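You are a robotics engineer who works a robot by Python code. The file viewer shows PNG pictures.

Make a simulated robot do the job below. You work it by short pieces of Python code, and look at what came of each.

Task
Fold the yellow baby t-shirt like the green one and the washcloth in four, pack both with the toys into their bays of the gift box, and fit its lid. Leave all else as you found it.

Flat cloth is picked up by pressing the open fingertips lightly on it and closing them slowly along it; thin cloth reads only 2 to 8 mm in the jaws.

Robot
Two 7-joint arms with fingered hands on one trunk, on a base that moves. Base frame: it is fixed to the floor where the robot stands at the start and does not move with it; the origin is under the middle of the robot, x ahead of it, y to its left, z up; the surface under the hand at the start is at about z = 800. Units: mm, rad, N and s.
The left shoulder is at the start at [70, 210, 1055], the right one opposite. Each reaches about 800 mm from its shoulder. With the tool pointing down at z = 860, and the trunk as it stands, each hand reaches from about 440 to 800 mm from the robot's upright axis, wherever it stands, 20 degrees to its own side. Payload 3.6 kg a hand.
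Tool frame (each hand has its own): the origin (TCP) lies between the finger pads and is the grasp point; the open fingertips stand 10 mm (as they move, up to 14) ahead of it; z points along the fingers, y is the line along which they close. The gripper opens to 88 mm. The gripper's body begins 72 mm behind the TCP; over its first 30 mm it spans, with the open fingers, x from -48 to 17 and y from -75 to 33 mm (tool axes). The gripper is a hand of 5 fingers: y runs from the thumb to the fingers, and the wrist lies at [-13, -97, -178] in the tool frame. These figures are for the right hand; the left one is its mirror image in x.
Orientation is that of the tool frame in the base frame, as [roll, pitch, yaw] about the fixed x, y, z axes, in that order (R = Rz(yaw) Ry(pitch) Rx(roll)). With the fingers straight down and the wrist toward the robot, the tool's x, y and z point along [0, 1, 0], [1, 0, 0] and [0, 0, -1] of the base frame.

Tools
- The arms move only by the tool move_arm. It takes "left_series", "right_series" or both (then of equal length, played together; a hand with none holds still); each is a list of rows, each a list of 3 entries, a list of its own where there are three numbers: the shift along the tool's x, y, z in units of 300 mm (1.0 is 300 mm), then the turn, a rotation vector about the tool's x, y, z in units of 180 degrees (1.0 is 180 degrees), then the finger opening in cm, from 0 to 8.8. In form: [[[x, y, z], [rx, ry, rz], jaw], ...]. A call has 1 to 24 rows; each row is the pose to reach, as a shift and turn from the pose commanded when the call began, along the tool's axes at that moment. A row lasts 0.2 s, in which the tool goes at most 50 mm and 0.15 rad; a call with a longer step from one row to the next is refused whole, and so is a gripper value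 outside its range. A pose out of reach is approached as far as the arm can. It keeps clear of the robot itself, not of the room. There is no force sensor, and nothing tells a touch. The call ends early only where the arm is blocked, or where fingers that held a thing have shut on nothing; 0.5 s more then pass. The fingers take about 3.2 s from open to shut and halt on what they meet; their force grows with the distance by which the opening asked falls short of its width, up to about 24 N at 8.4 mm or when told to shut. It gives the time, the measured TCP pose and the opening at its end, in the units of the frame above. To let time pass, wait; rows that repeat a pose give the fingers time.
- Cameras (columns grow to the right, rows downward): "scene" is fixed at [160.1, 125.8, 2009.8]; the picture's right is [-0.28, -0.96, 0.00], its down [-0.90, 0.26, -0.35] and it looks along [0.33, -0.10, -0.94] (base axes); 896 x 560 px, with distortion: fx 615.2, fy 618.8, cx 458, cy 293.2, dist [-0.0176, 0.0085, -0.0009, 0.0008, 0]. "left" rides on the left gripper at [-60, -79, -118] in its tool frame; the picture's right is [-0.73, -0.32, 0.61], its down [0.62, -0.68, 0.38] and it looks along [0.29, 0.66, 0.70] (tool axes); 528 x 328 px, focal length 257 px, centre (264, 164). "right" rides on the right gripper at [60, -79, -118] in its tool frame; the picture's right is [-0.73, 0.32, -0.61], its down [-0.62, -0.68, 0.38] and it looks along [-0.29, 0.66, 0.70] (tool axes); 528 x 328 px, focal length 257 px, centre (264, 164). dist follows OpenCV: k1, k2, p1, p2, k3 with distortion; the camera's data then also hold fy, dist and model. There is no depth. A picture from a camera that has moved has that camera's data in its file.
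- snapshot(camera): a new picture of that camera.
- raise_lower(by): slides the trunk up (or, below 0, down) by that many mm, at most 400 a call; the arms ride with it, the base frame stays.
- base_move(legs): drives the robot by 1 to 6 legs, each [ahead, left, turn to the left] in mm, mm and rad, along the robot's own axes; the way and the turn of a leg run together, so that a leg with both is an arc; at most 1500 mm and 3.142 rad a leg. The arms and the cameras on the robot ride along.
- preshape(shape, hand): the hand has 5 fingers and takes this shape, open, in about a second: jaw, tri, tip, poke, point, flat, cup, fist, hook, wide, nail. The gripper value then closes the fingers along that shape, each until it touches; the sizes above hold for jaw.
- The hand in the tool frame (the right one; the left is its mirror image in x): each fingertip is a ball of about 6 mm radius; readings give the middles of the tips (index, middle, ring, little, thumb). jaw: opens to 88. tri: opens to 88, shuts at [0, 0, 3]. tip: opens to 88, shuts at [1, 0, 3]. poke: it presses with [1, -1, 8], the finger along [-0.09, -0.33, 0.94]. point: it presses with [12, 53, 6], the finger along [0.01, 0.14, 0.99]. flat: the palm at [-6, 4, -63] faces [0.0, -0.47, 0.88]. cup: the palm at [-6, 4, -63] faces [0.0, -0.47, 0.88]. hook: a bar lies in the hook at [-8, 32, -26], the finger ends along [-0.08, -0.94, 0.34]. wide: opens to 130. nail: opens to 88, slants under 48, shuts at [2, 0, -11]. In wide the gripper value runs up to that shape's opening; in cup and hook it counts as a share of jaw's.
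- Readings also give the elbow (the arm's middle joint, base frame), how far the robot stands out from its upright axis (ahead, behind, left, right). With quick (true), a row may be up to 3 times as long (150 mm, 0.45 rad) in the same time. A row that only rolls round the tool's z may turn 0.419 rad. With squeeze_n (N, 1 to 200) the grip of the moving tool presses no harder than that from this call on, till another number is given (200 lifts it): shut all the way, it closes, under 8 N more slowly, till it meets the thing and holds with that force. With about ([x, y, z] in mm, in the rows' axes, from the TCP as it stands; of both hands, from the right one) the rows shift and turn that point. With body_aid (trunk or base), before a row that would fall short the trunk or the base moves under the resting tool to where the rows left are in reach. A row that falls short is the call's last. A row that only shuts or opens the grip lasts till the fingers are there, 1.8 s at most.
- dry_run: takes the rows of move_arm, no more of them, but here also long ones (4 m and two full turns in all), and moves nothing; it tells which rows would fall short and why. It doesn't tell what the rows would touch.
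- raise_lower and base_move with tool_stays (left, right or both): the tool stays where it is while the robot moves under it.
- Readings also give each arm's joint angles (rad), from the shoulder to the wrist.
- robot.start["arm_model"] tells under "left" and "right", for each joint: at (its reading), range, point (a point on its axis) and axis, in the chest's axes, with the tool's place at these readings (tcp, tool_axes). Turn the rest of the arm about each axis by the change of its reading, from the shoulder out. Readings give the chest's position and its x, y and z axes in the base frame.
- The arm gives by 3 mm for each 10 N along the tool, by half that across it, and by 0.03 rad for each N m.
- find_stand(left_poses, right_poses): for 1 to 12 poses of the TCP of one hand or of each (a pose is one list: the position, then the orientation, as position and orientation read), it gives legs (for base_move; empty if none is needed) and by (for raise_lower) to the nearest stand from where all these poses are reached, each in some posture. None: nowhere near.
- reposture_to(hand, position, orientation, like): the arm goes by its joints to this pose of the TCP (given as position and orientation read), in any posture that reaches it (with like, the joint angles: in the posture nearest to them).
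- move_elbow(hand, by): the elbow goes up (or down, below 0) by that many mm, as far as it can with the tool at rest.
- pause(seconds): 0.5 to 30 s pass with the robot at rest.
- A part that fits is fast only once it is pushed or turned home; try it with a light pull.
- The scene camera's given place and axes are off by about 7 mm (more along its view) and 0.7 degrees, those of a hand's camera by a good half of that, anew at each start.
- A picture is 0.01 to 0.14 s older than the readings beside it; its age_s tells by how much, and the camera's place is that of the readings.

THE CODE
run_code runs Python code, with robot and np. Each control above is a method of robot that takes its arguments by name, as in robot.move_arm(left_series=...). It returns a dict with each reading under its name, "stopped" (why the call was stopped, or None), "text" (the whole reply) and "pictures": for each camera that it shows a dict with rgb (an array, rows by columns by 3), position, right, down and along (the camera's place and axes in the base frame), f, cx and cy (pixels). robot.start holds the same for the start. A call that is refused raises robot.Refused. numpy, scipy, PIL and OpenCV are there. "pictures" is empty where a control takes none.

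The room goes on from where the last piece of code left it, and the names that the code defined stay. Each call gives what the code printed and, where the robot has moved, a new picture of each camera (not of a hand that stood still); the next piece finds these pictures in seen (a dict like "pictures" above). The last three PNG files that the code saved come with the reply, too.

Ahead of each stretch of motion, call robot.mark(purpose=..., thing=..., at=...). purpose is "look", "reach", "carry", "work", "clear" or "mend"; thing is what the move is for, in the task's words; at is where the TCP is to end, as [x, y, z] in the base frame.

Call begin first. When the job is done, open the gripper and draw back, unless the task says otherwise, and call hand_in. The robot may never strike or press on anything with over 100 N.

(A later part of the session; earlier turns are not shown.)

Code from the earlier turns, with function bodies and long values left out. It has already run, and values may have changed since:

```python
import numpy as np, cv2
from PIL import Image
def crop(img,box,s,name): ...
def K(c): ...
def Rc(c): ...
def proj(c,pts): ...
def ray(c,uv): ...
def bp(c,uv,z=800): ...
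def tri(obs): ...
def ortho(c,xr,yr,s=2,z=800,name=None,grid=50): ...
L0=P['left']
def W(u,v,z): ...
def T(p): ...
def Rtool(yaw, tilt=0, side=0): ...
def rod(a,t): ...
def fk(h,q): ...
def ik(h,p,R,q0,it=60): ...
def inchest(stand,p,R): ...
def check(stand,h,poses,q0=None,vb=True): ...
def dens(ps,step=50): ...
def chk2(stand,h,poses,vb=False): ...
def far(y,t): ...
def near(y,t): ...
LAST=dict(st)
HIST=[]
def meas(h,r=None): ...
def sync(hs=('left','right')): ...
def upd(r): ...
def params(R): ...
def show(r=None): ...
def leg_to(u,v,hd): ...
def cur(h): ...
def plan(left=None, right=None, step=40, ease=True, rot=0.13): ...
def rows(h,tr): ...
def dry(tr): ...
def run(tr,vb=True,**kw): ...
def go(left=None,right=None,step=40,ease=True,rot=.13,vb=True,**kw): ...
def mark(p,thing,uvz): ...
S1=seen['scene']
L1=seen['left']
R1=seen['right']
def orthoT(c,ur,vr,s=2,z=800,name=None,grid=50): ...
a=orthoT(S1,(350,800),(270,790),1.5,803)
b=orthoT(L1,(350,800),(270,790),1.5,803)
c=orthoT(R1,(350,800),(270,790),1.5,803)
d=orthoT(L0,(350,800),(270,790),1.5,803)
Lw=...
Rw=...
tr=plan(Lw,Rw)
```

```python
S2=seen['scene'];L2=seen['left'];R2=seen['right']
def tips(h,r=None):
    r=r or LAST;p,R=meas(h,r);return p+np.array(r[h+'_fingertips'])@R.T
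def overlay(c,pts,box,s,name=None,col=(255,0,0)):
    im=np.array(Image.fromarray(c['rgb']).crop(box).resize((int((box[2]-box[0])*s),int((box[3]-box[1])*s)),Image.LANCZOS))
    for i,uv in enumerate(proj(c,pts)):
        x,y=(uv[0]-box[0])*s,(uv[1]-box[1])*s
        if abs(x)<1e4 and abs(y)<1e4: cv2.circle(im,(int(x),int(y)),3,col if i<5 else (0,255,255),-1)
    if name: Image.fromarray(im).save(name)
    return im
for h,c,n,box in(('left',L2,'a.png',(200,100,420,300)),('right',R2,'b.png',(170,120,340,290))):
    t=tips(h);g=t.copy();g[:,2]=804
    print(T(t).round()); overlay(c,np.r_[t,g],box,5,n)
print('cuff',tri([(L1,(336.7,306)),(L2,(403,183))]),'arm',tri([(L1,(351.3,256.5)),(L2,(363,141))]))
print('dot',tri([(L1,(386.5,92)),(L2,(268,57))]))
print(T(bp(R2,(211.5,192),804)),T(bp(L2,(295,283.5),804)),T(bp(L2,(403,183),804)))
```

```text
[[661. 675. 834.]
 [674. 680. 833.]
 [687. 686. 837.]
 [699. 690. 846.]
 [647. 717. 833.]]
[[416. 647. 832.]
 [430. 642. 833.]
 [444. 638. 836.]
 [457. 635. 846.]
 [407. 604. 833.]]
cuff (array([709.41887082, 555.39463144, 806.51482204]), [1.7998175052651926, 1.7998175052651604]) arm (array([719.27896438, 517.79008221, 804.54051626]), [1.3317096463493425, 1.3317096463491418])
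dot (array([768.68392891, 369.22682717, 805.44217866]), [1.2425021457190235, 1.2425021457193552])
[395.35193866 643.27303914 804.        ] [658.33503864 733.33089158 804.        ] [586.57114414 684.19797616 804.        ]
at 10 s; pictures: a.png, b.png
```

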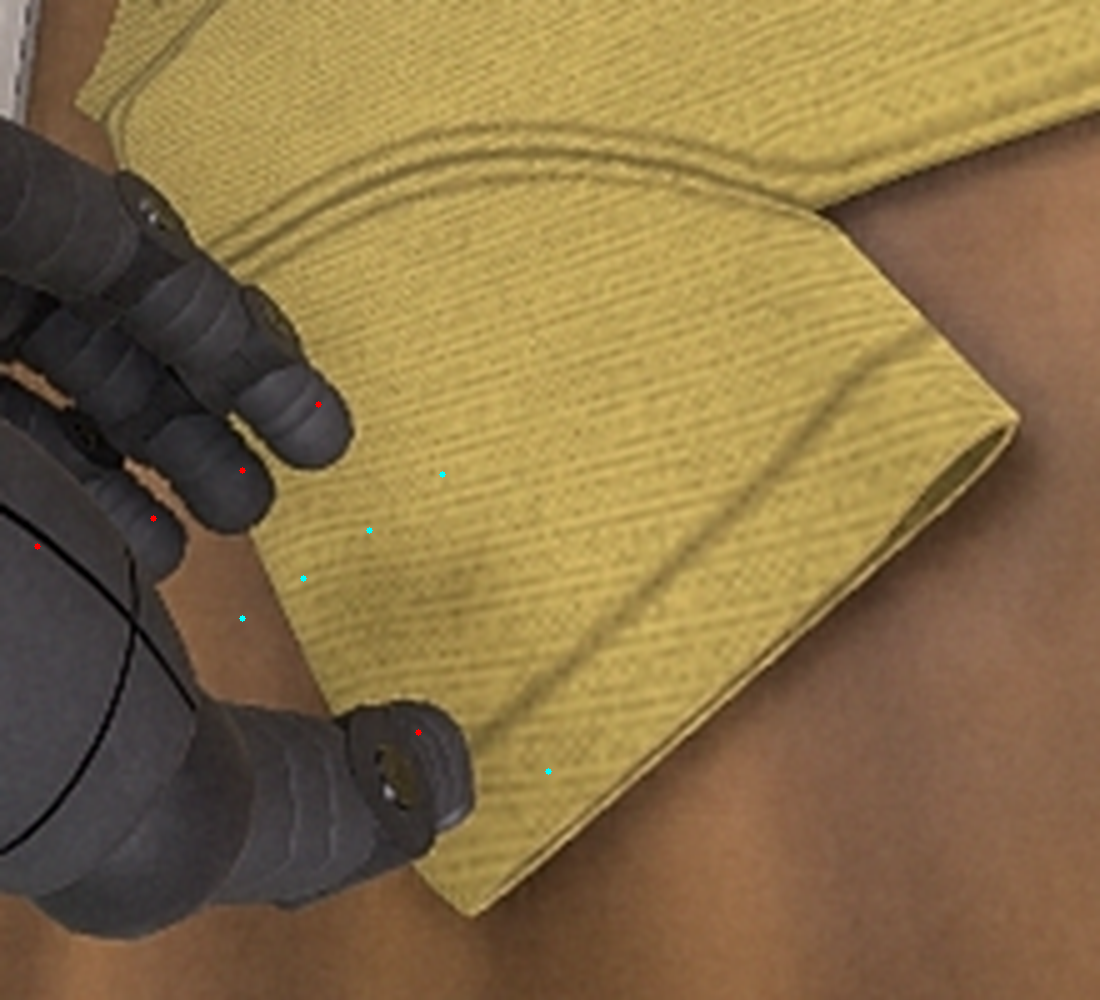

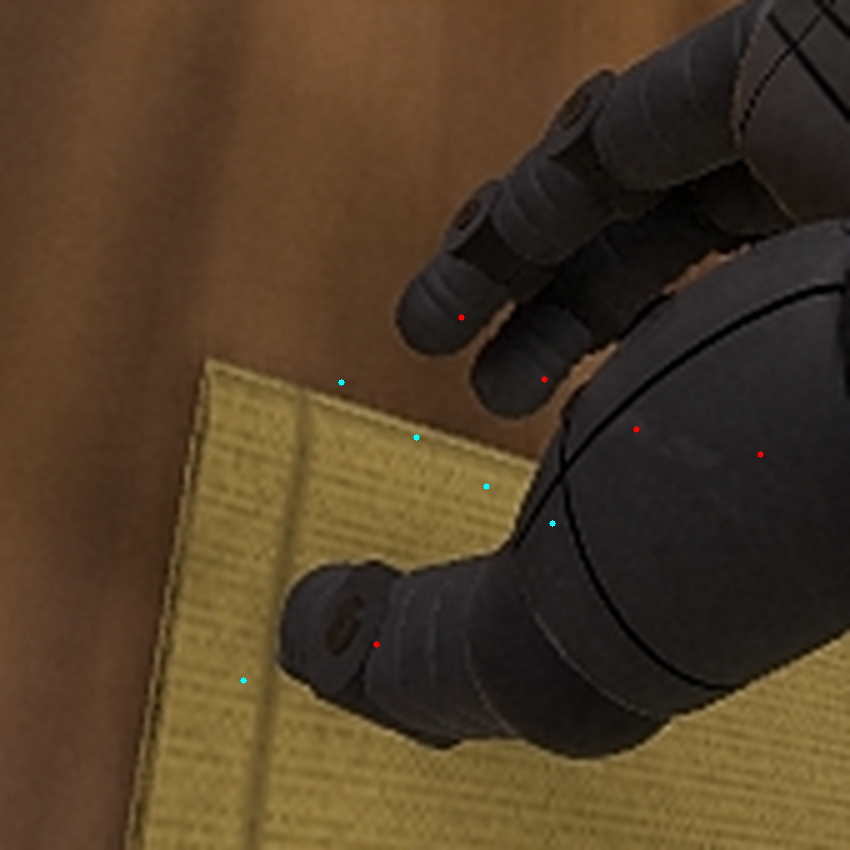

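```python
go([(657,697,808,-65,0,0,3.2)],[(414,620,808,70,0,0,3.2)],step=10)
print(LAST['left_fingertips'],LAST['right_fingertips'])
```

```text
left uvz [655.8 696.2 811.5] ang [-64.9   0.2  -0.1] open 32.6 dev [-1.2 -0.8  3.5] q [ 1.19  1.05 -1.78  1.35  2.17 -0.53 -1.06] elb [ 404.  900. 1149.]
right uvz [413.7 619.8 811.4] ang [69.7 -0.  -0.4] open 31.0 dev [-0.3 -0.2  3.4] q [ 1.18 -0.03 -1.96  1.64 -2.37  0.67 -2.57] elb [ 364.  252. 1094.]
t 11.4 stop None base [ 66. 508.] -14.0 chest z 1220.1
[[-5.0, 22.2, 2.6], [9.4, 22.4, 3.2], [22.8, 22.8, -0.5], [35.3, 24.0, -9.8], [0.1, -22.4, 2.9]] [[5.3, 22.5, 3.7], [-9.0, 22.0, 3.0], [-23.0, 21.9, 0.0], [-36.4, 24.2, -9.6], [0.4, -22.2, 3.6]]
at 11 s; pictures: scene, right, left
```

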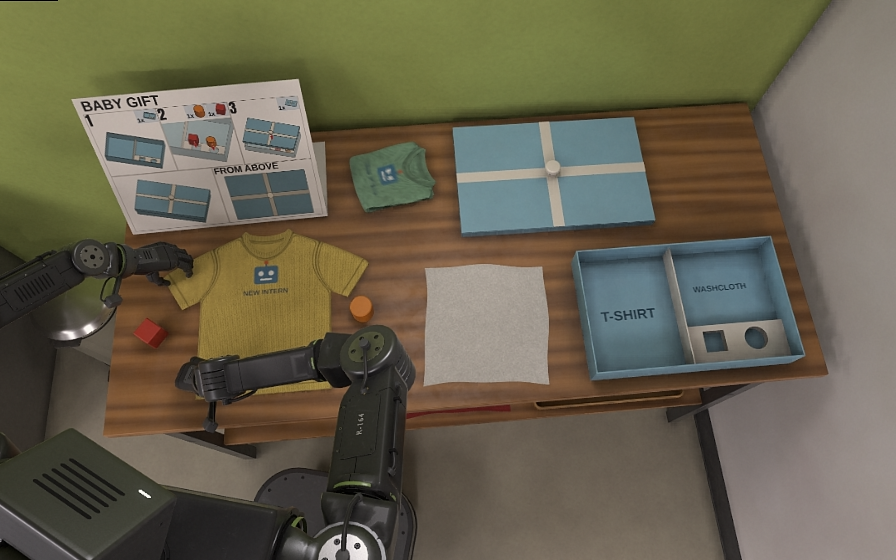

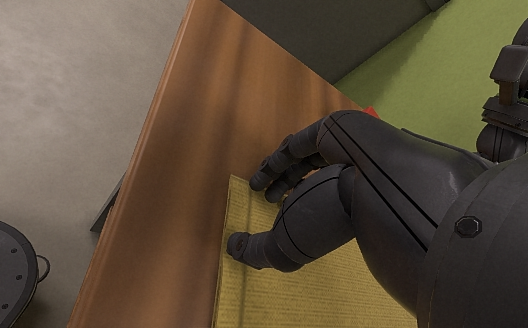

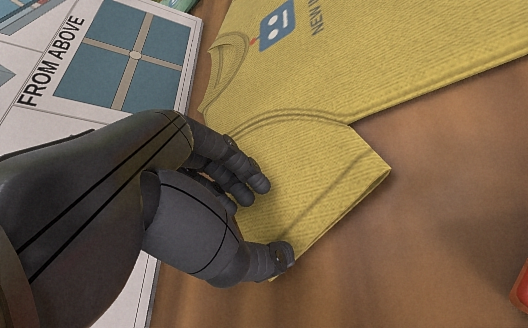

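```python
def grip(left=None,right=None,**kw):
    tr={}
    for h,j in(('left',left),('right',right)):
        if j is not None:
            js=np.atleast_1d(j); tr[h]=np.array([np.r_[cur(h)[:6],x] for x in js])
    return run(tr,**kw)
r=grip([1.8,0],[1.8,0])
print(LAST['left_fingertips'],LAST['right_fingertips'])
```

```text
left uvz [656.  696.3 810.7] ang [-64.9   0.3  -0.2] open 10.2 dev [-1.  -0.7  2.7] q [ 1.18  1.05 -1.78  1.35  2.17 -0.53 -1.06] elb [ 404.  900. 1148.]
right uvz [414.  619.7 810.1] ang [69.7  0.2 -0.4] open 9.9 dev [-0.  -0.3  2.1] q [ 1.18 -0.02 -1.96  1.64 -2.38  0.66 -2.57] elb [ 363.  250. 1092.]
t 12.9 stop None base [ 66. 508.] -14.0 chest z 1219.9
[[-6.7, 11.1, 2.3], [8.7, 8.9, 2.3], [22.9, 6.9, 0.5], [35.7, 9.6, -10.1], [-2.5, -1.4, -2.8]] [[12.3, 7.5, 1.8], [-10.2, 11.1, 1.8], [-22.7, 8.0, 1.7], [-36.3, 9.0, -9.9], [1.8, -2.6, -0.7]]
at 13 s; pictures: scene, right, left
```

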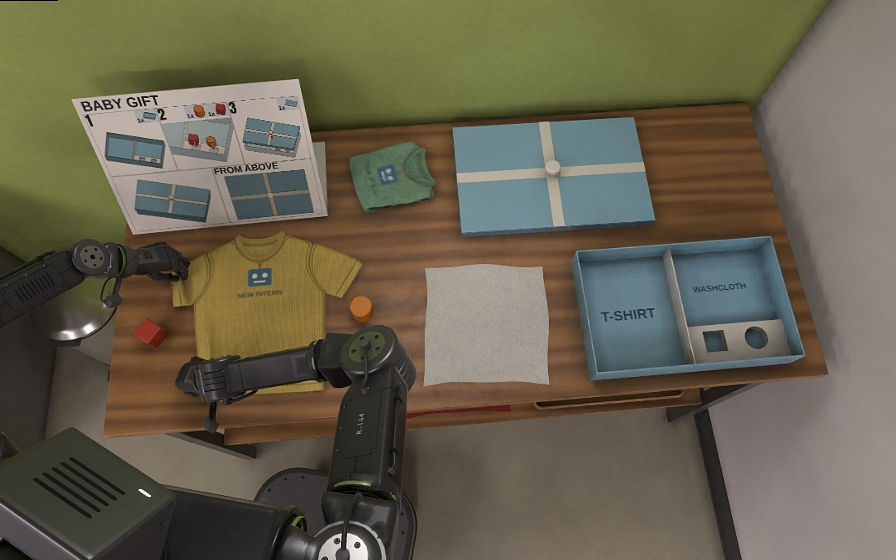

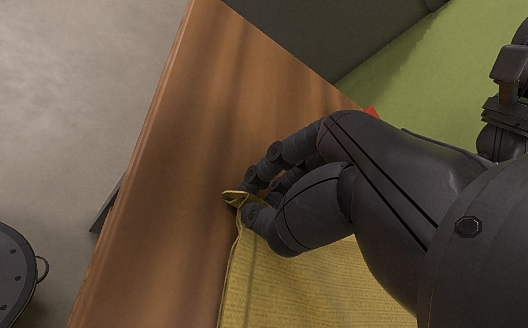

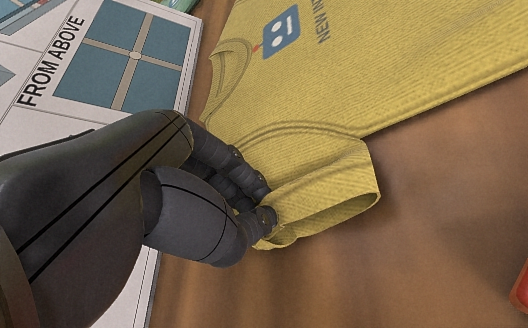

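```python
crop(seen['right']['rgb'],(190,140,330,300),6,'a.png');crop(seen['left']['rgb'],(200,110,420,280),6,'b.png')
```

```text
at 13 s; pictures: a.png, b.png
```

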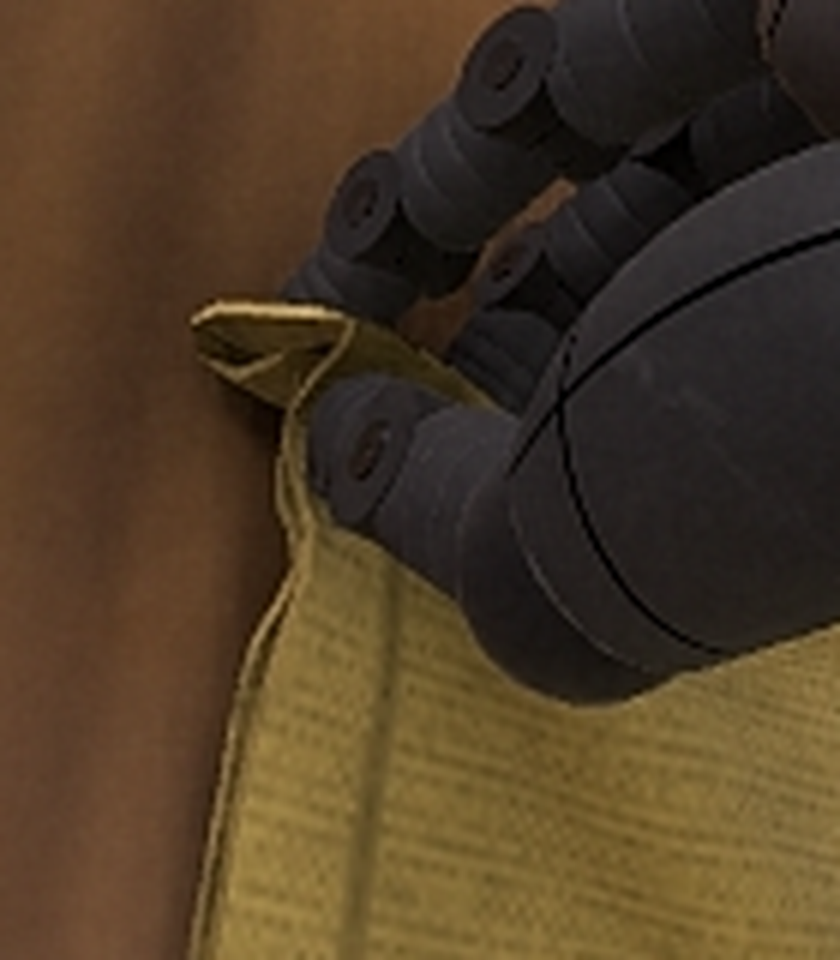

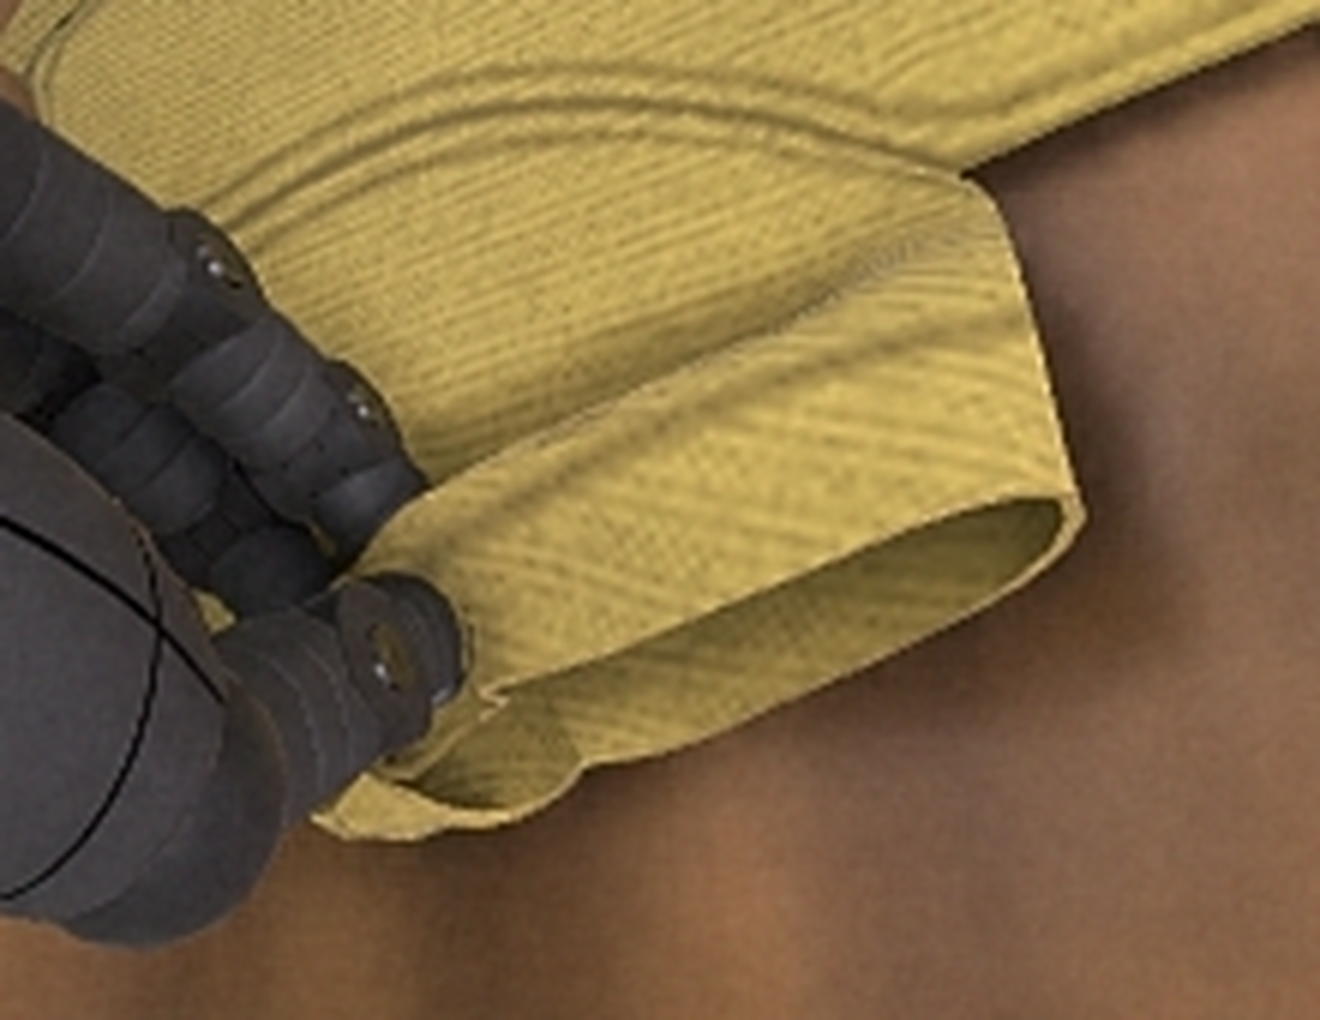

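```python
mark('work','yellow baby t-shirt',(657,700,1205))
go([(657,692,860,-65,0,0,0),(657,680,990,-65,8,0,0),(657,690,1120,-65,18,0,0),(657,700,1205,-65,25,0,0)],
   [(415,625,835,70,0,0,0),(416,660,920,68,5,0,0),(416,688,1046,66,12,0,0),(416,700,1130,65,18,0,0)],step=25)
```

```text
left uvz [ 655.6  700.3 1206.9] ang [-64.9  25.1  -0.2] open 2.9 dev [-1.4  0.3  1.9] q [ 1.83  1.39 -1.52  1.64  2.31 -0.99 -0.74] elb [ 337.  961. 1242.]
right uvz [ 415.6  700.2 1130.9] ang [65.1 17.9  0. ] open 0.3 dev [-0.4  0.2  0.9] q [ 1.76 -0.09 -1.53  1.91 -2.1   0.81 -2.21] elb [ 387.  269. 1279.]
t 17.9 stop None base [ 66. 508.] -14.0 chest z 1219.4
at 18 s; pictures: scene, right, left
```

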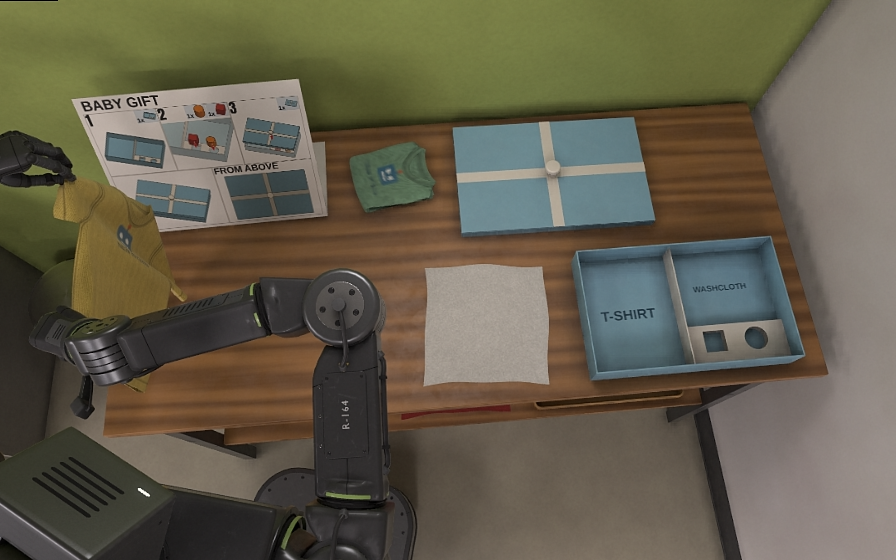

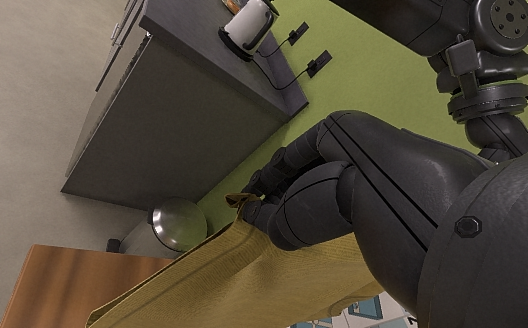

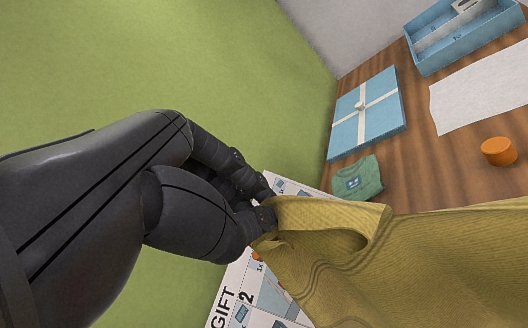

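```python
S3=seen['scene']
overlay(S3,[W(660,700,800),W(660,670,800),W(400,700,900),W(605,700,900),W(752,700,1080)],(20,140,260,420),4.5,'a.png')
crop(seen['right']['rgb'],(60,170,400,328),4,'b.png')
print(LAST['left_fingertips'],LAST['right_fingertips'])
for z in (800,820,850): print(T(bp(S3,(184,300),z)).round())
```

```text
[[-5.8, 9.2, 3.7], [10.0, 6.2, 3.4], [23.2, 2.1, -0.6], [35.9, 3.5, -10.2], [-0.4, -0.9, -1.3]] [[5.7, 9.7, 5.1], [-9.4, 7.4, 4.8], [-24.0, 1.6, -0.1], [-36.2, 0.1, -9.5], [0.9, -0.6, 1.0]]
[612. 691. 800.]
[604. 682. 820.]
[592. 669. 850.]
at 18 s; pictures: a.png, b.png
```

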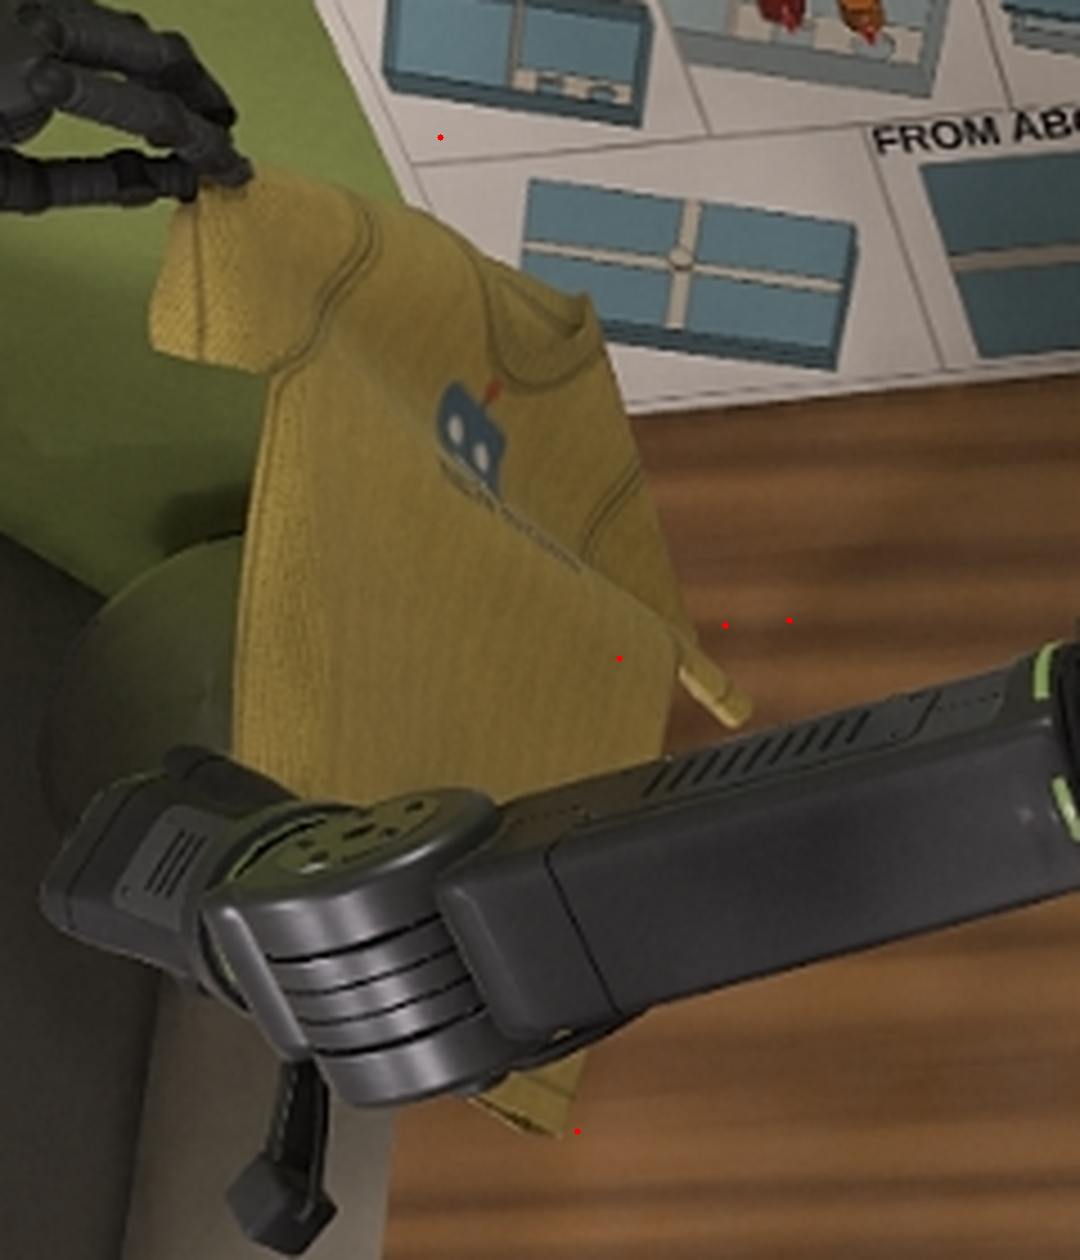

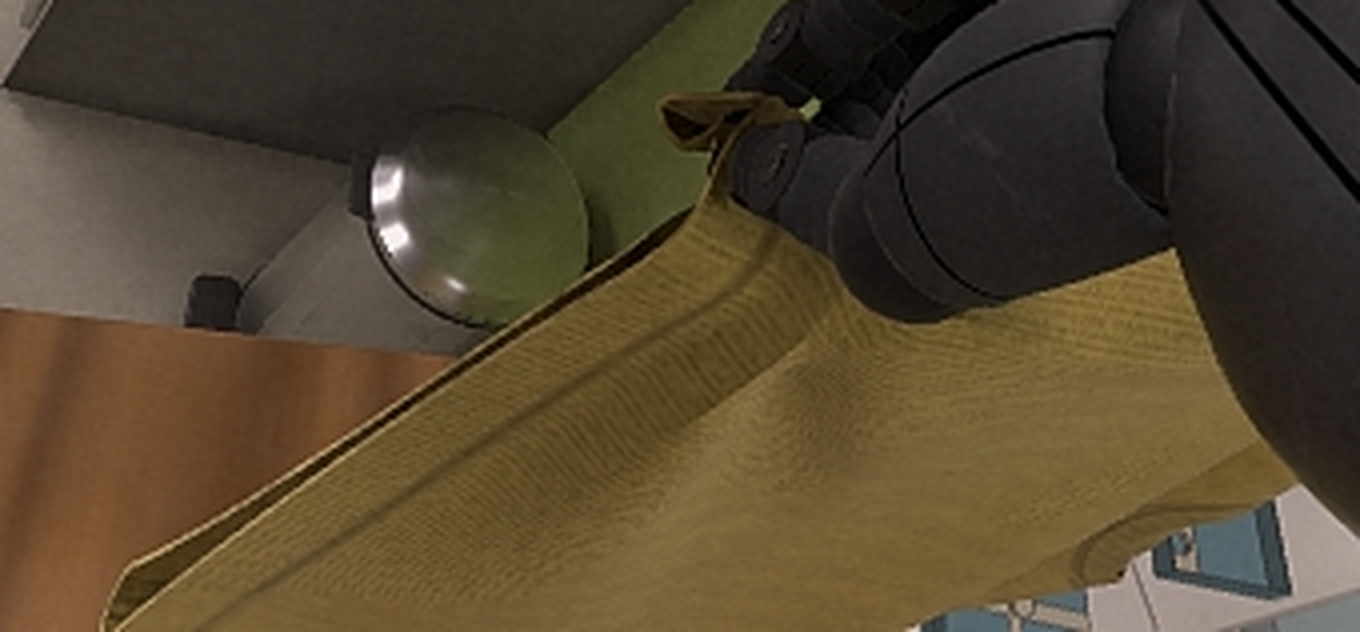

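```python
mark('work','yellow baby t-shirt',(657,385,905))
go([(657,655,1178,-65,23,0,0),(657,580,1115,-65,18,0,0),(657,500,1040,-65,10,0,0)],
   [(416,655,1103,65,18,0,0),(416,580,1040,65,16,0,0),(416,500,965,65,14,0,0)],step=25)
crop(robot.snapshot(camera='scene')['pictures']['scene']['rgb'],(80,170,400,430),4,'a.png')
```

```text
left uvz [ 656.   499.7 1042.1] ang [-65.2  10.1   0. ] open 2.9 dev [-1.  -0.3  2.1] q [ 1.72  0.9  -1.83  1.74  1.73 -0.6  -0.13] elb [ 446.  858. 1244.]
right uvz [414.9 499.3 966.4] ang [65.1 14.2 -0.1] open 0.3 dev [-1.1 -0.7  1.4] q [ 1.49  0.54 -1.88  2.25 -2.43  0.57 -2.4 ] elb [ 322.   89. 1189.]
t 21.7 stop None base [ 66. 508.] -14.0 chest z 1220.0
at 22 s; pictures: scene, right, left, a.png
```

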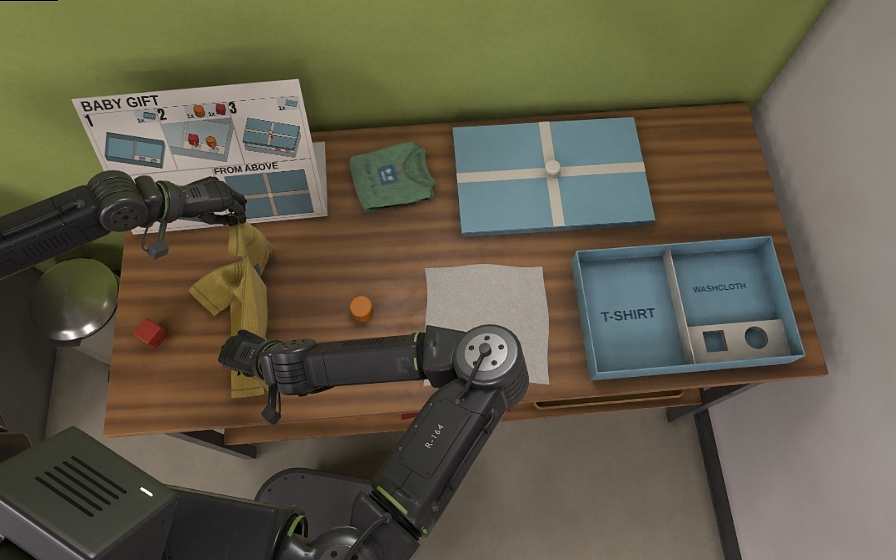

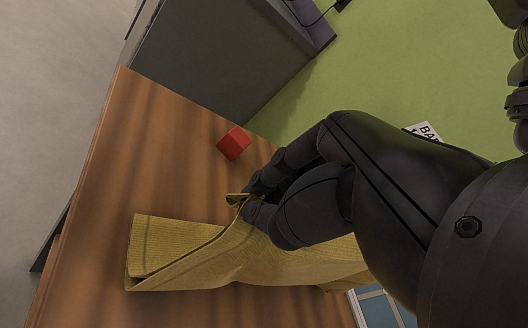

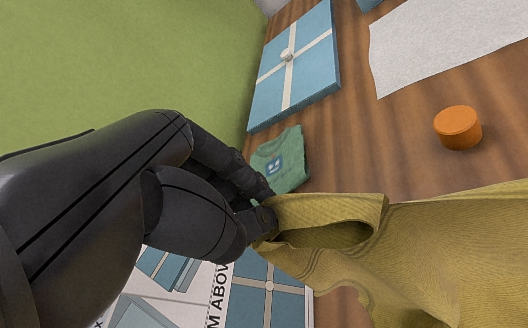

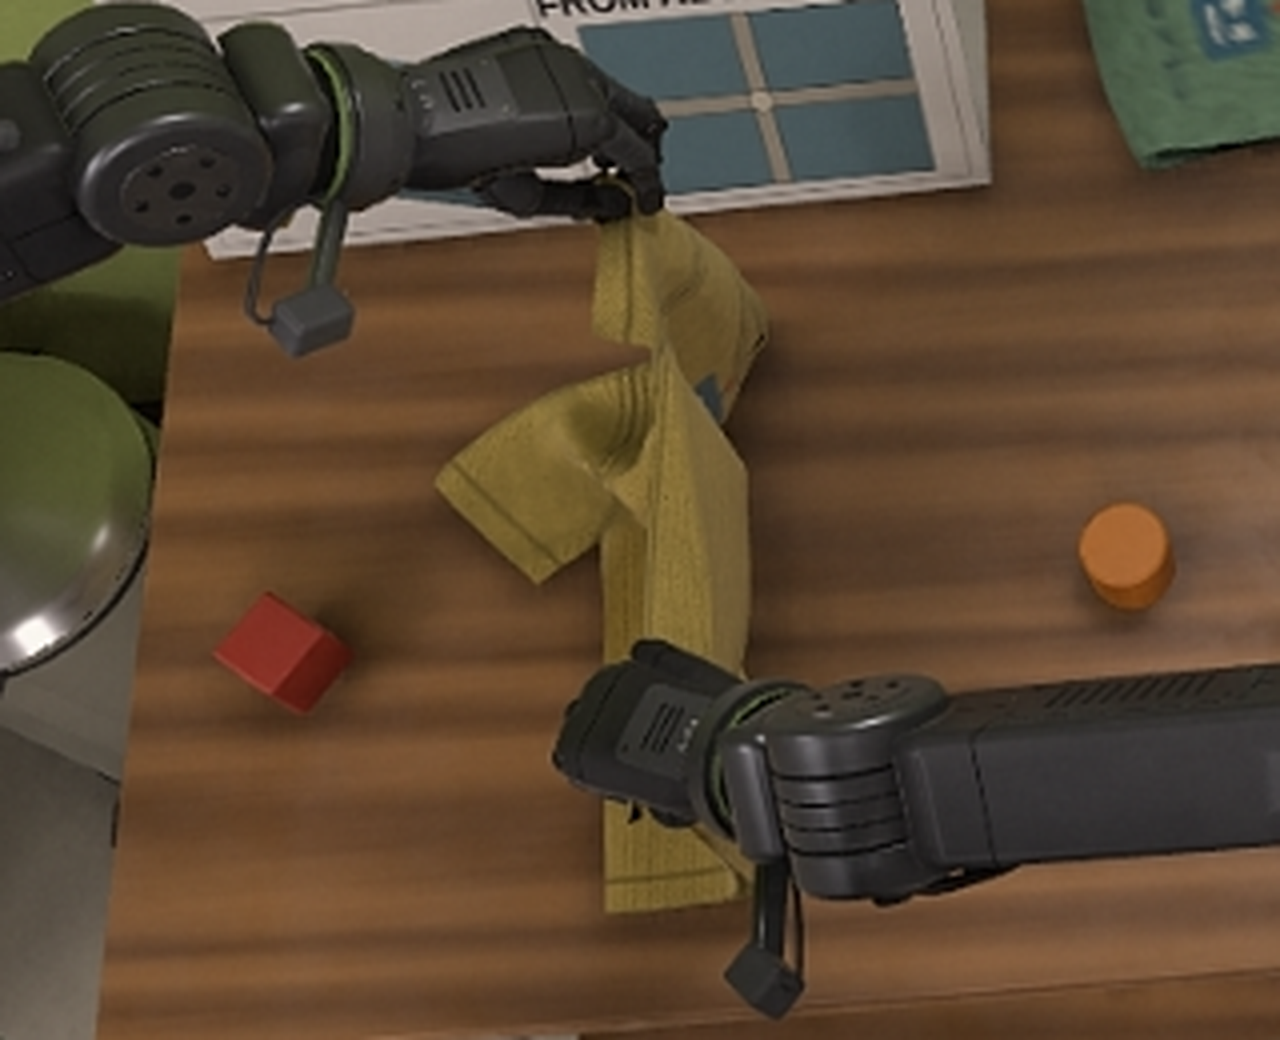

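```python
S4=seen['scene']
a=orthoT(S4,(350,800),(270,790),1.5,803);b=orthoT(seen['right'],(350,800),(270,790),1.5,803)
Image.fromarray(np.hstack([a,b])).save('a.png')
crop(seen['right']['rgb'],(100,170,400,328),4,'b.png');crop(seen['left']['rgb'],(220,170,528,328),4,'c.png')
```

```text
at 22 s; pictures: a.png, b.png, c.png
```

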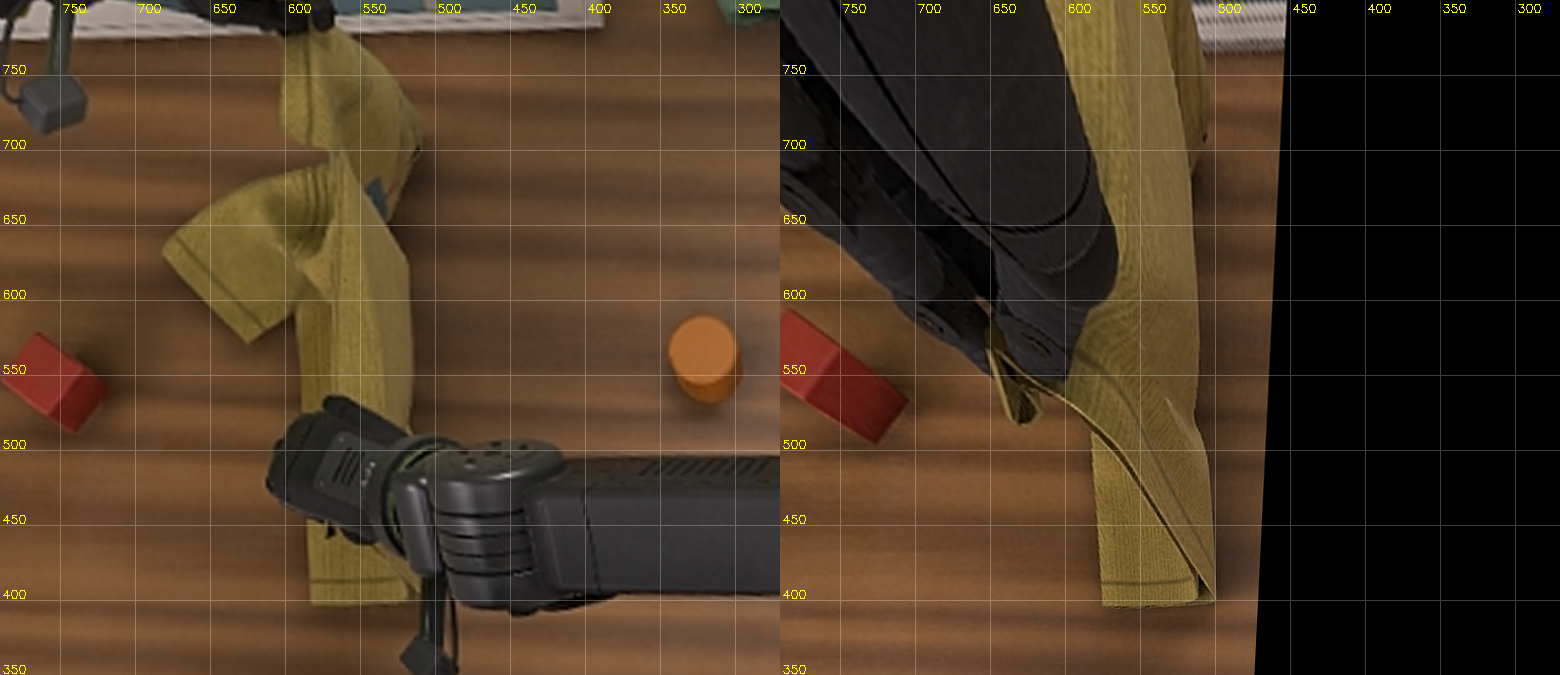

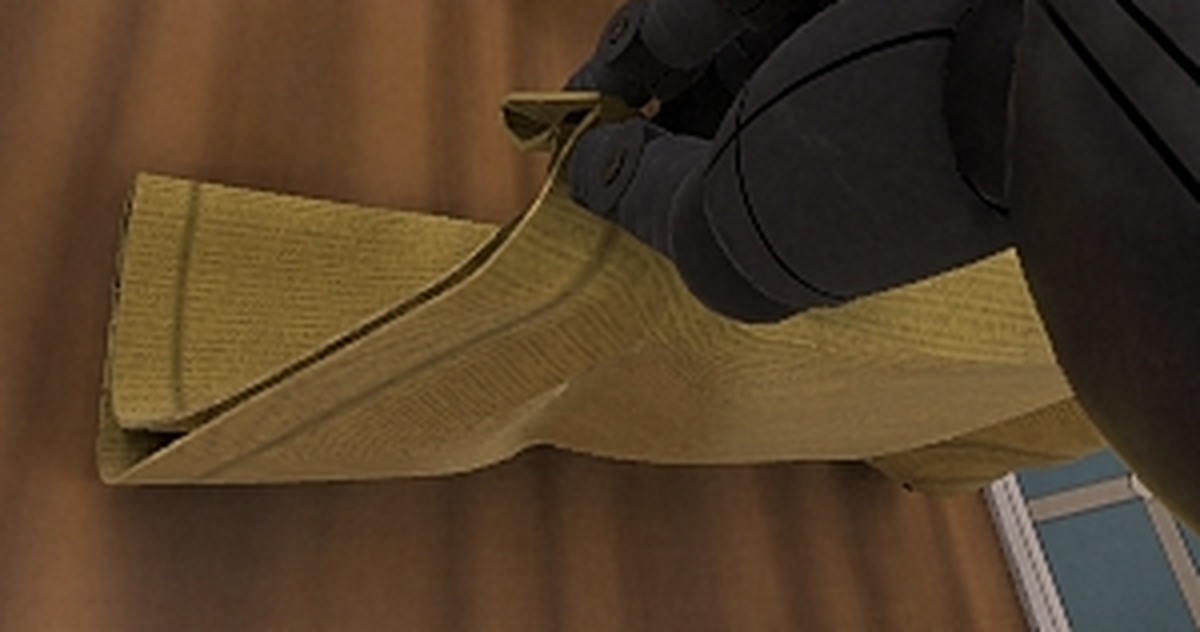

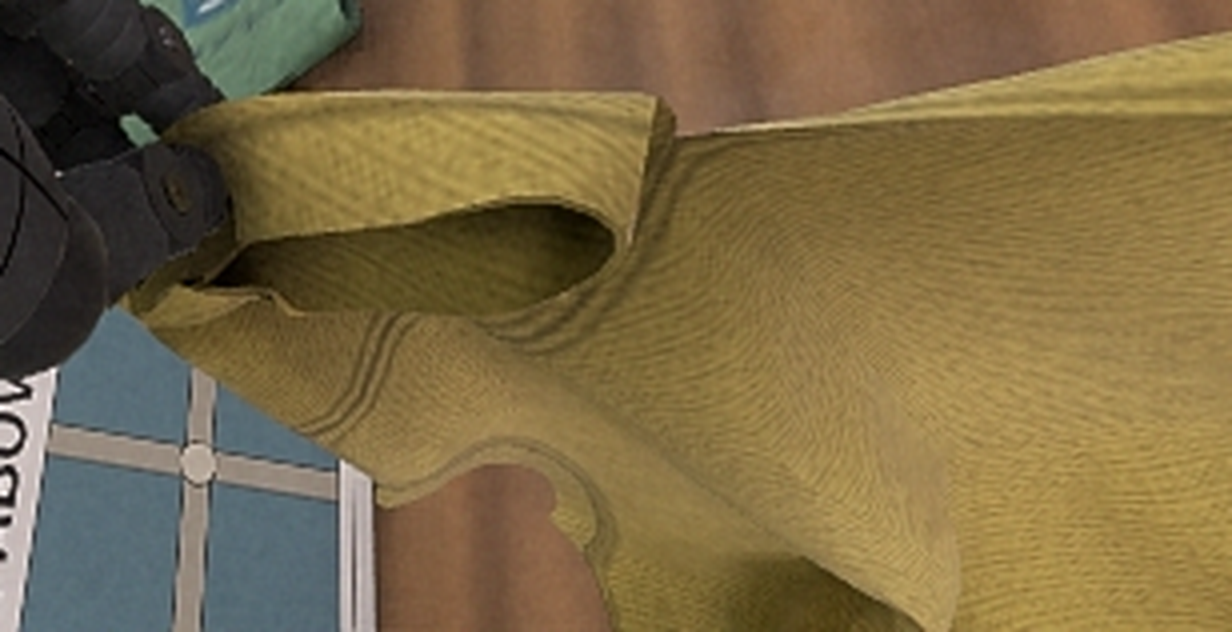

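```python
tr=plan([(660,432,973,-65,6,0,0),(662,378,918,-65,5,0,0)],[(419,430,897,66,12,0,0),(420,374,845,68,8,0,0)],step=22)
run(tr)
S5=robot.snapshot(camera='scene')['pictures']['scene']
a=orthoT(S5,(350,800),(270,790),1.5,803);b=orthoT(HIST[-1]['pictures']['right'] if 'right' in HIST[-1]['pictures'] else robot.snapshot(camera='right')['pictures']['right'],(350,800),(270,790),1.5,803)
Image.fromarray(np.hstack([a,b])).save('a.png')
```

```text
left uvz [661.  377.1 920. ] ang [-65.    5.1   0. ] open 2.9 dev [-1.  -0.9  2. ] q [ 1.52  0.44 -1.91  1.38  1.52 -0.47  0.1 ] elb [ 491.  725. 1194.]
right uvz [419.7 373.8 846. ] ang [68.   7.9 -0. ] open 0.3 dev [-0.3 -0.2  1. ] q [ 1.56  0.67 -2.32  2.03 -2.36  0.14 -2.71] elb [ 289.   55. 1198.]
t 25.3 stop None base [ 66. 508.] -14.0 chest z 1219.8
at 25 s; pictures: scene, right, left, a.png
```

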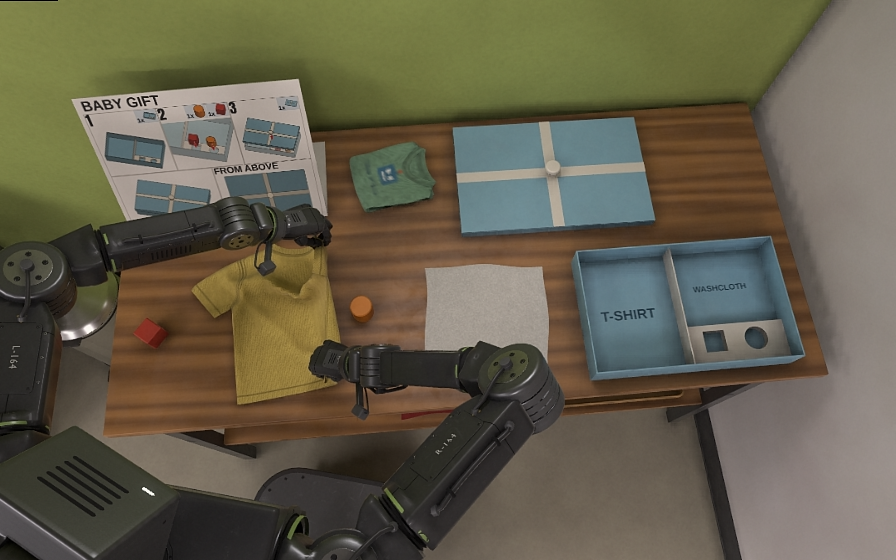

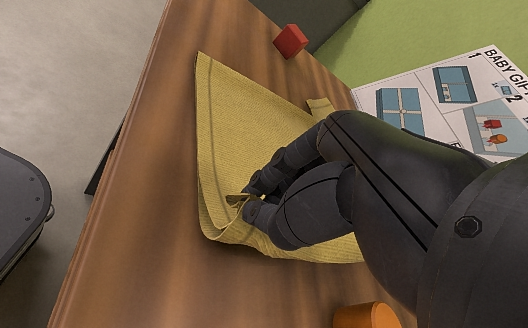

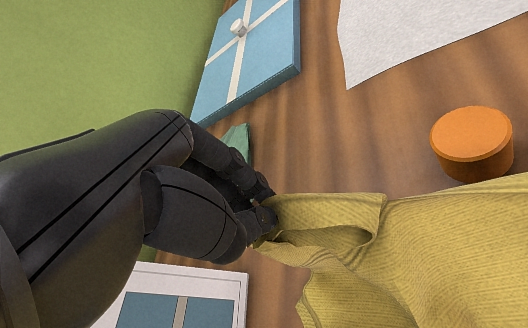

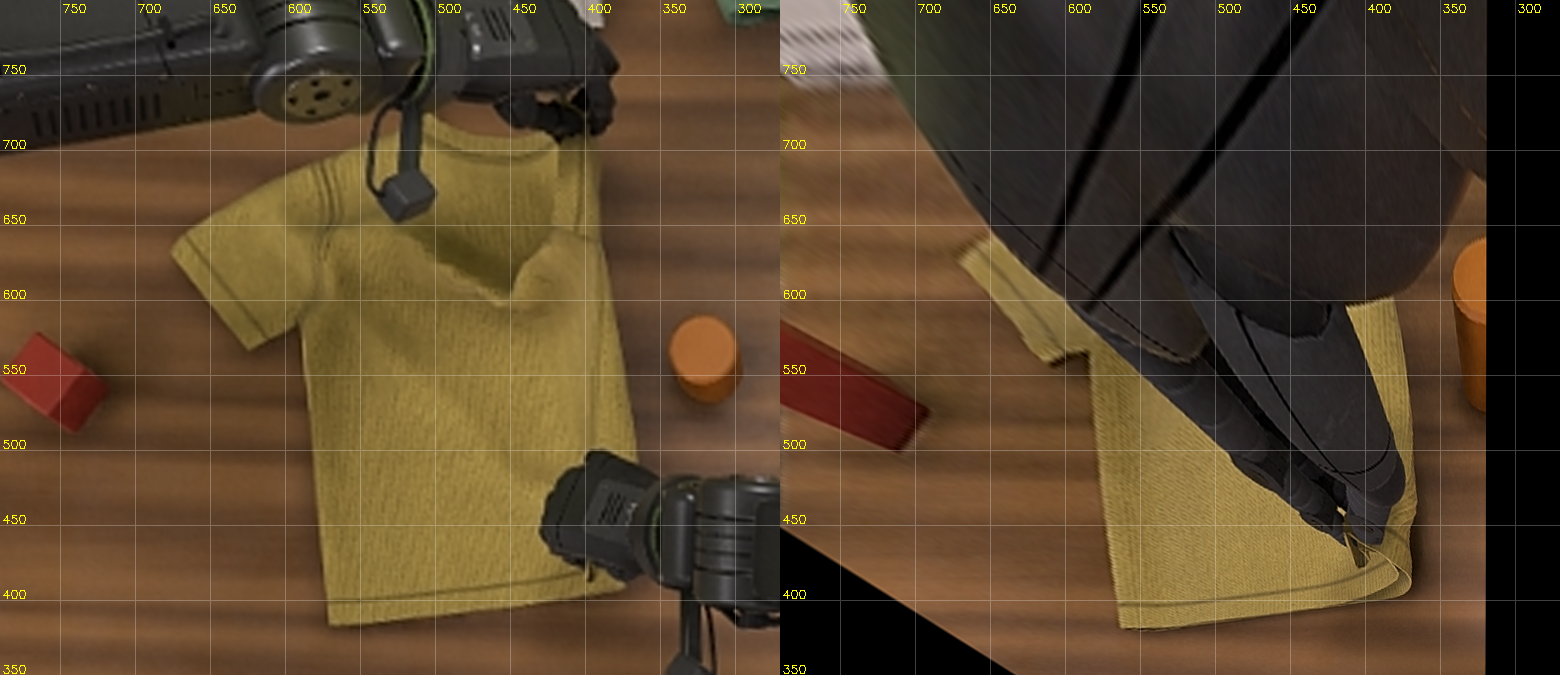

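```python
mark('work','yellow baby t-shirt',(657,470,825))
go([(664,392,895,-68,6,0,0),(662,430,862,-70,10,0,0),(657,468,826,-70,10,0,0)],[(421,368,832,70,4,0,0),(421,370,823,72,0,0,0),(421,376,818,74,0,0,0)],step=18)
crop(robot.snapshot(camera='scene')['pictures']['scene']['rgb'],(160,200,400,430),4,'a.png')
```

```text
left uvz [655.7 468.3 827.7] ang [-70.1  10.2   0.1] open 2.9 dev [-1.3  0.3  1.7] q [ 1.18  0.66 -1.72  1.35  1.81 -0.35 -0.6 ] elb [ 457.  796. 1118.]
right uvz [420.6 376.6 819.3] ang [73.8  0.1 -0.1] open 0.3 dev [-0.4  0.6  1.3] q [ 1.64  0.46 -2.48  1.93 -2.27  0.1  -2.71] elb [ 332.  101. 1219.]
t 27.7 stop None base [ 66. 508.] -14.0 chest z 1221.1
at 28 s; pictures: scene, right, left, a.png
```

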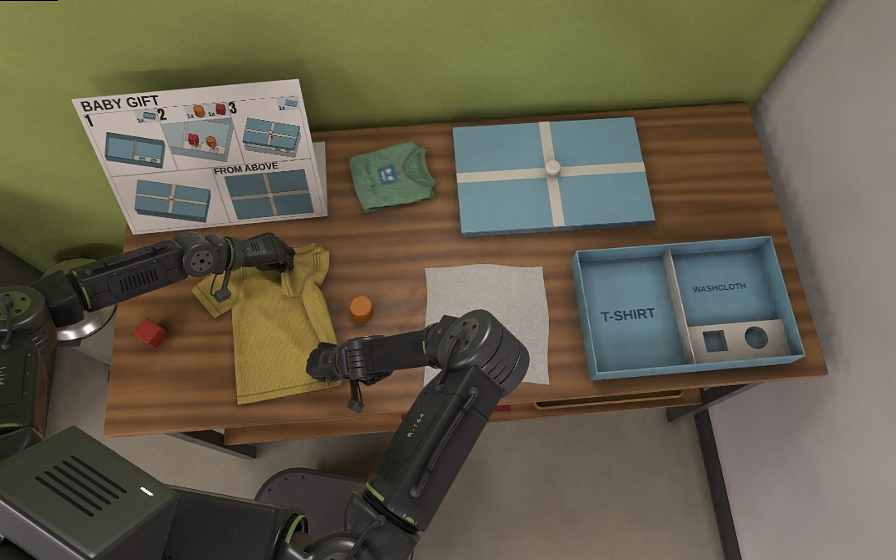

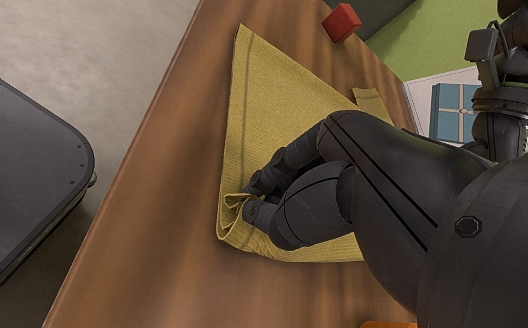

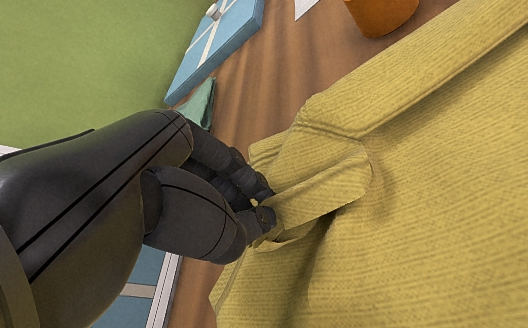

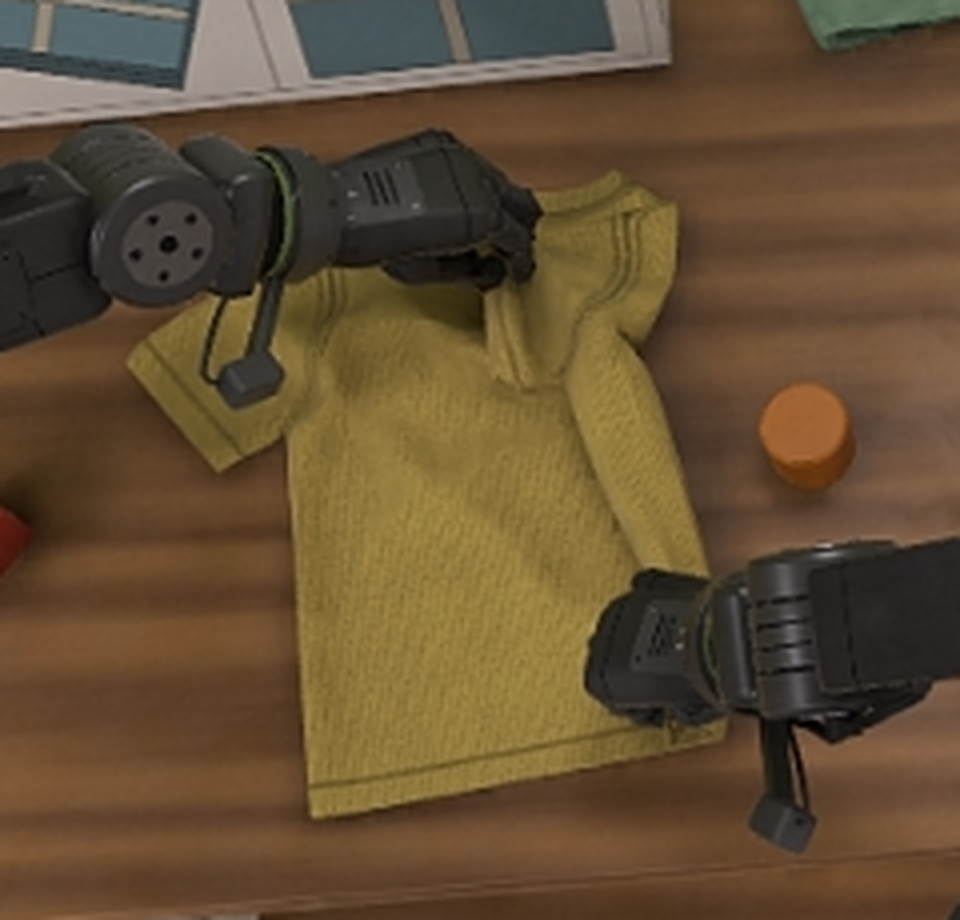

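```python
mark('clear','yellow baby t-shirt',(640,540,880))
def lin(a,b,n): return np.array([np.array(a,float)+(np.array(b,float)-np.array(a,float))*k/n for k in range(1,n+1)])
l0=cur('left');r0=cur('right')
la=np.array([660,482,822,-70,5,0,3.4]);ra=np.array([421,396,818,74,0,0,3.4])
tl=lin(l0,la,7);tr_=lin(r0,ra,7)
tl[:,6]=np.linspace(1.0,3.4,7);tr_[:,6]=np.linspace(1.0,3.4,7)
lb=np.array([660,495,850,-70,3,0,3.4]);rb=np.array([421,410,846,74,0,0,3.4])
tl=np.r_[tl,lin(la,lb,3)];tr_=np.r_[tr_,lin(ra,rb,3)]
run({'left':tl,'right':tr_})
crop(robot.snapshot(camera='scene')['pictures']['scene']['rgb'],(160,200,400,430),4,'a.png')
```

```text
left uvz [658.7 494.7 851.8] ang [-70.1   3.1  -0.1] open 34.4 dev [-1.3 -0.3  1.8] q [ 1.32  0.7  -1.82  1.4   1.76 -0.47 -0.46] elb [ 465.  805. 1151.]
right uvz [420.3 410.5 847. ] ang [73.7  0.1 -0.1] open 32.2 dev [-0.7  0.5  1. ] q [ 1.67  0.42 -2.39  2.   -2.24  0.2  -2.66] elb [ 340.  112. 1228.]
t 31.3 stop None base [ 66. 508.] -14.0 chest z 1220.6
at 31 s; pictures: scene, right, left, a.png
```

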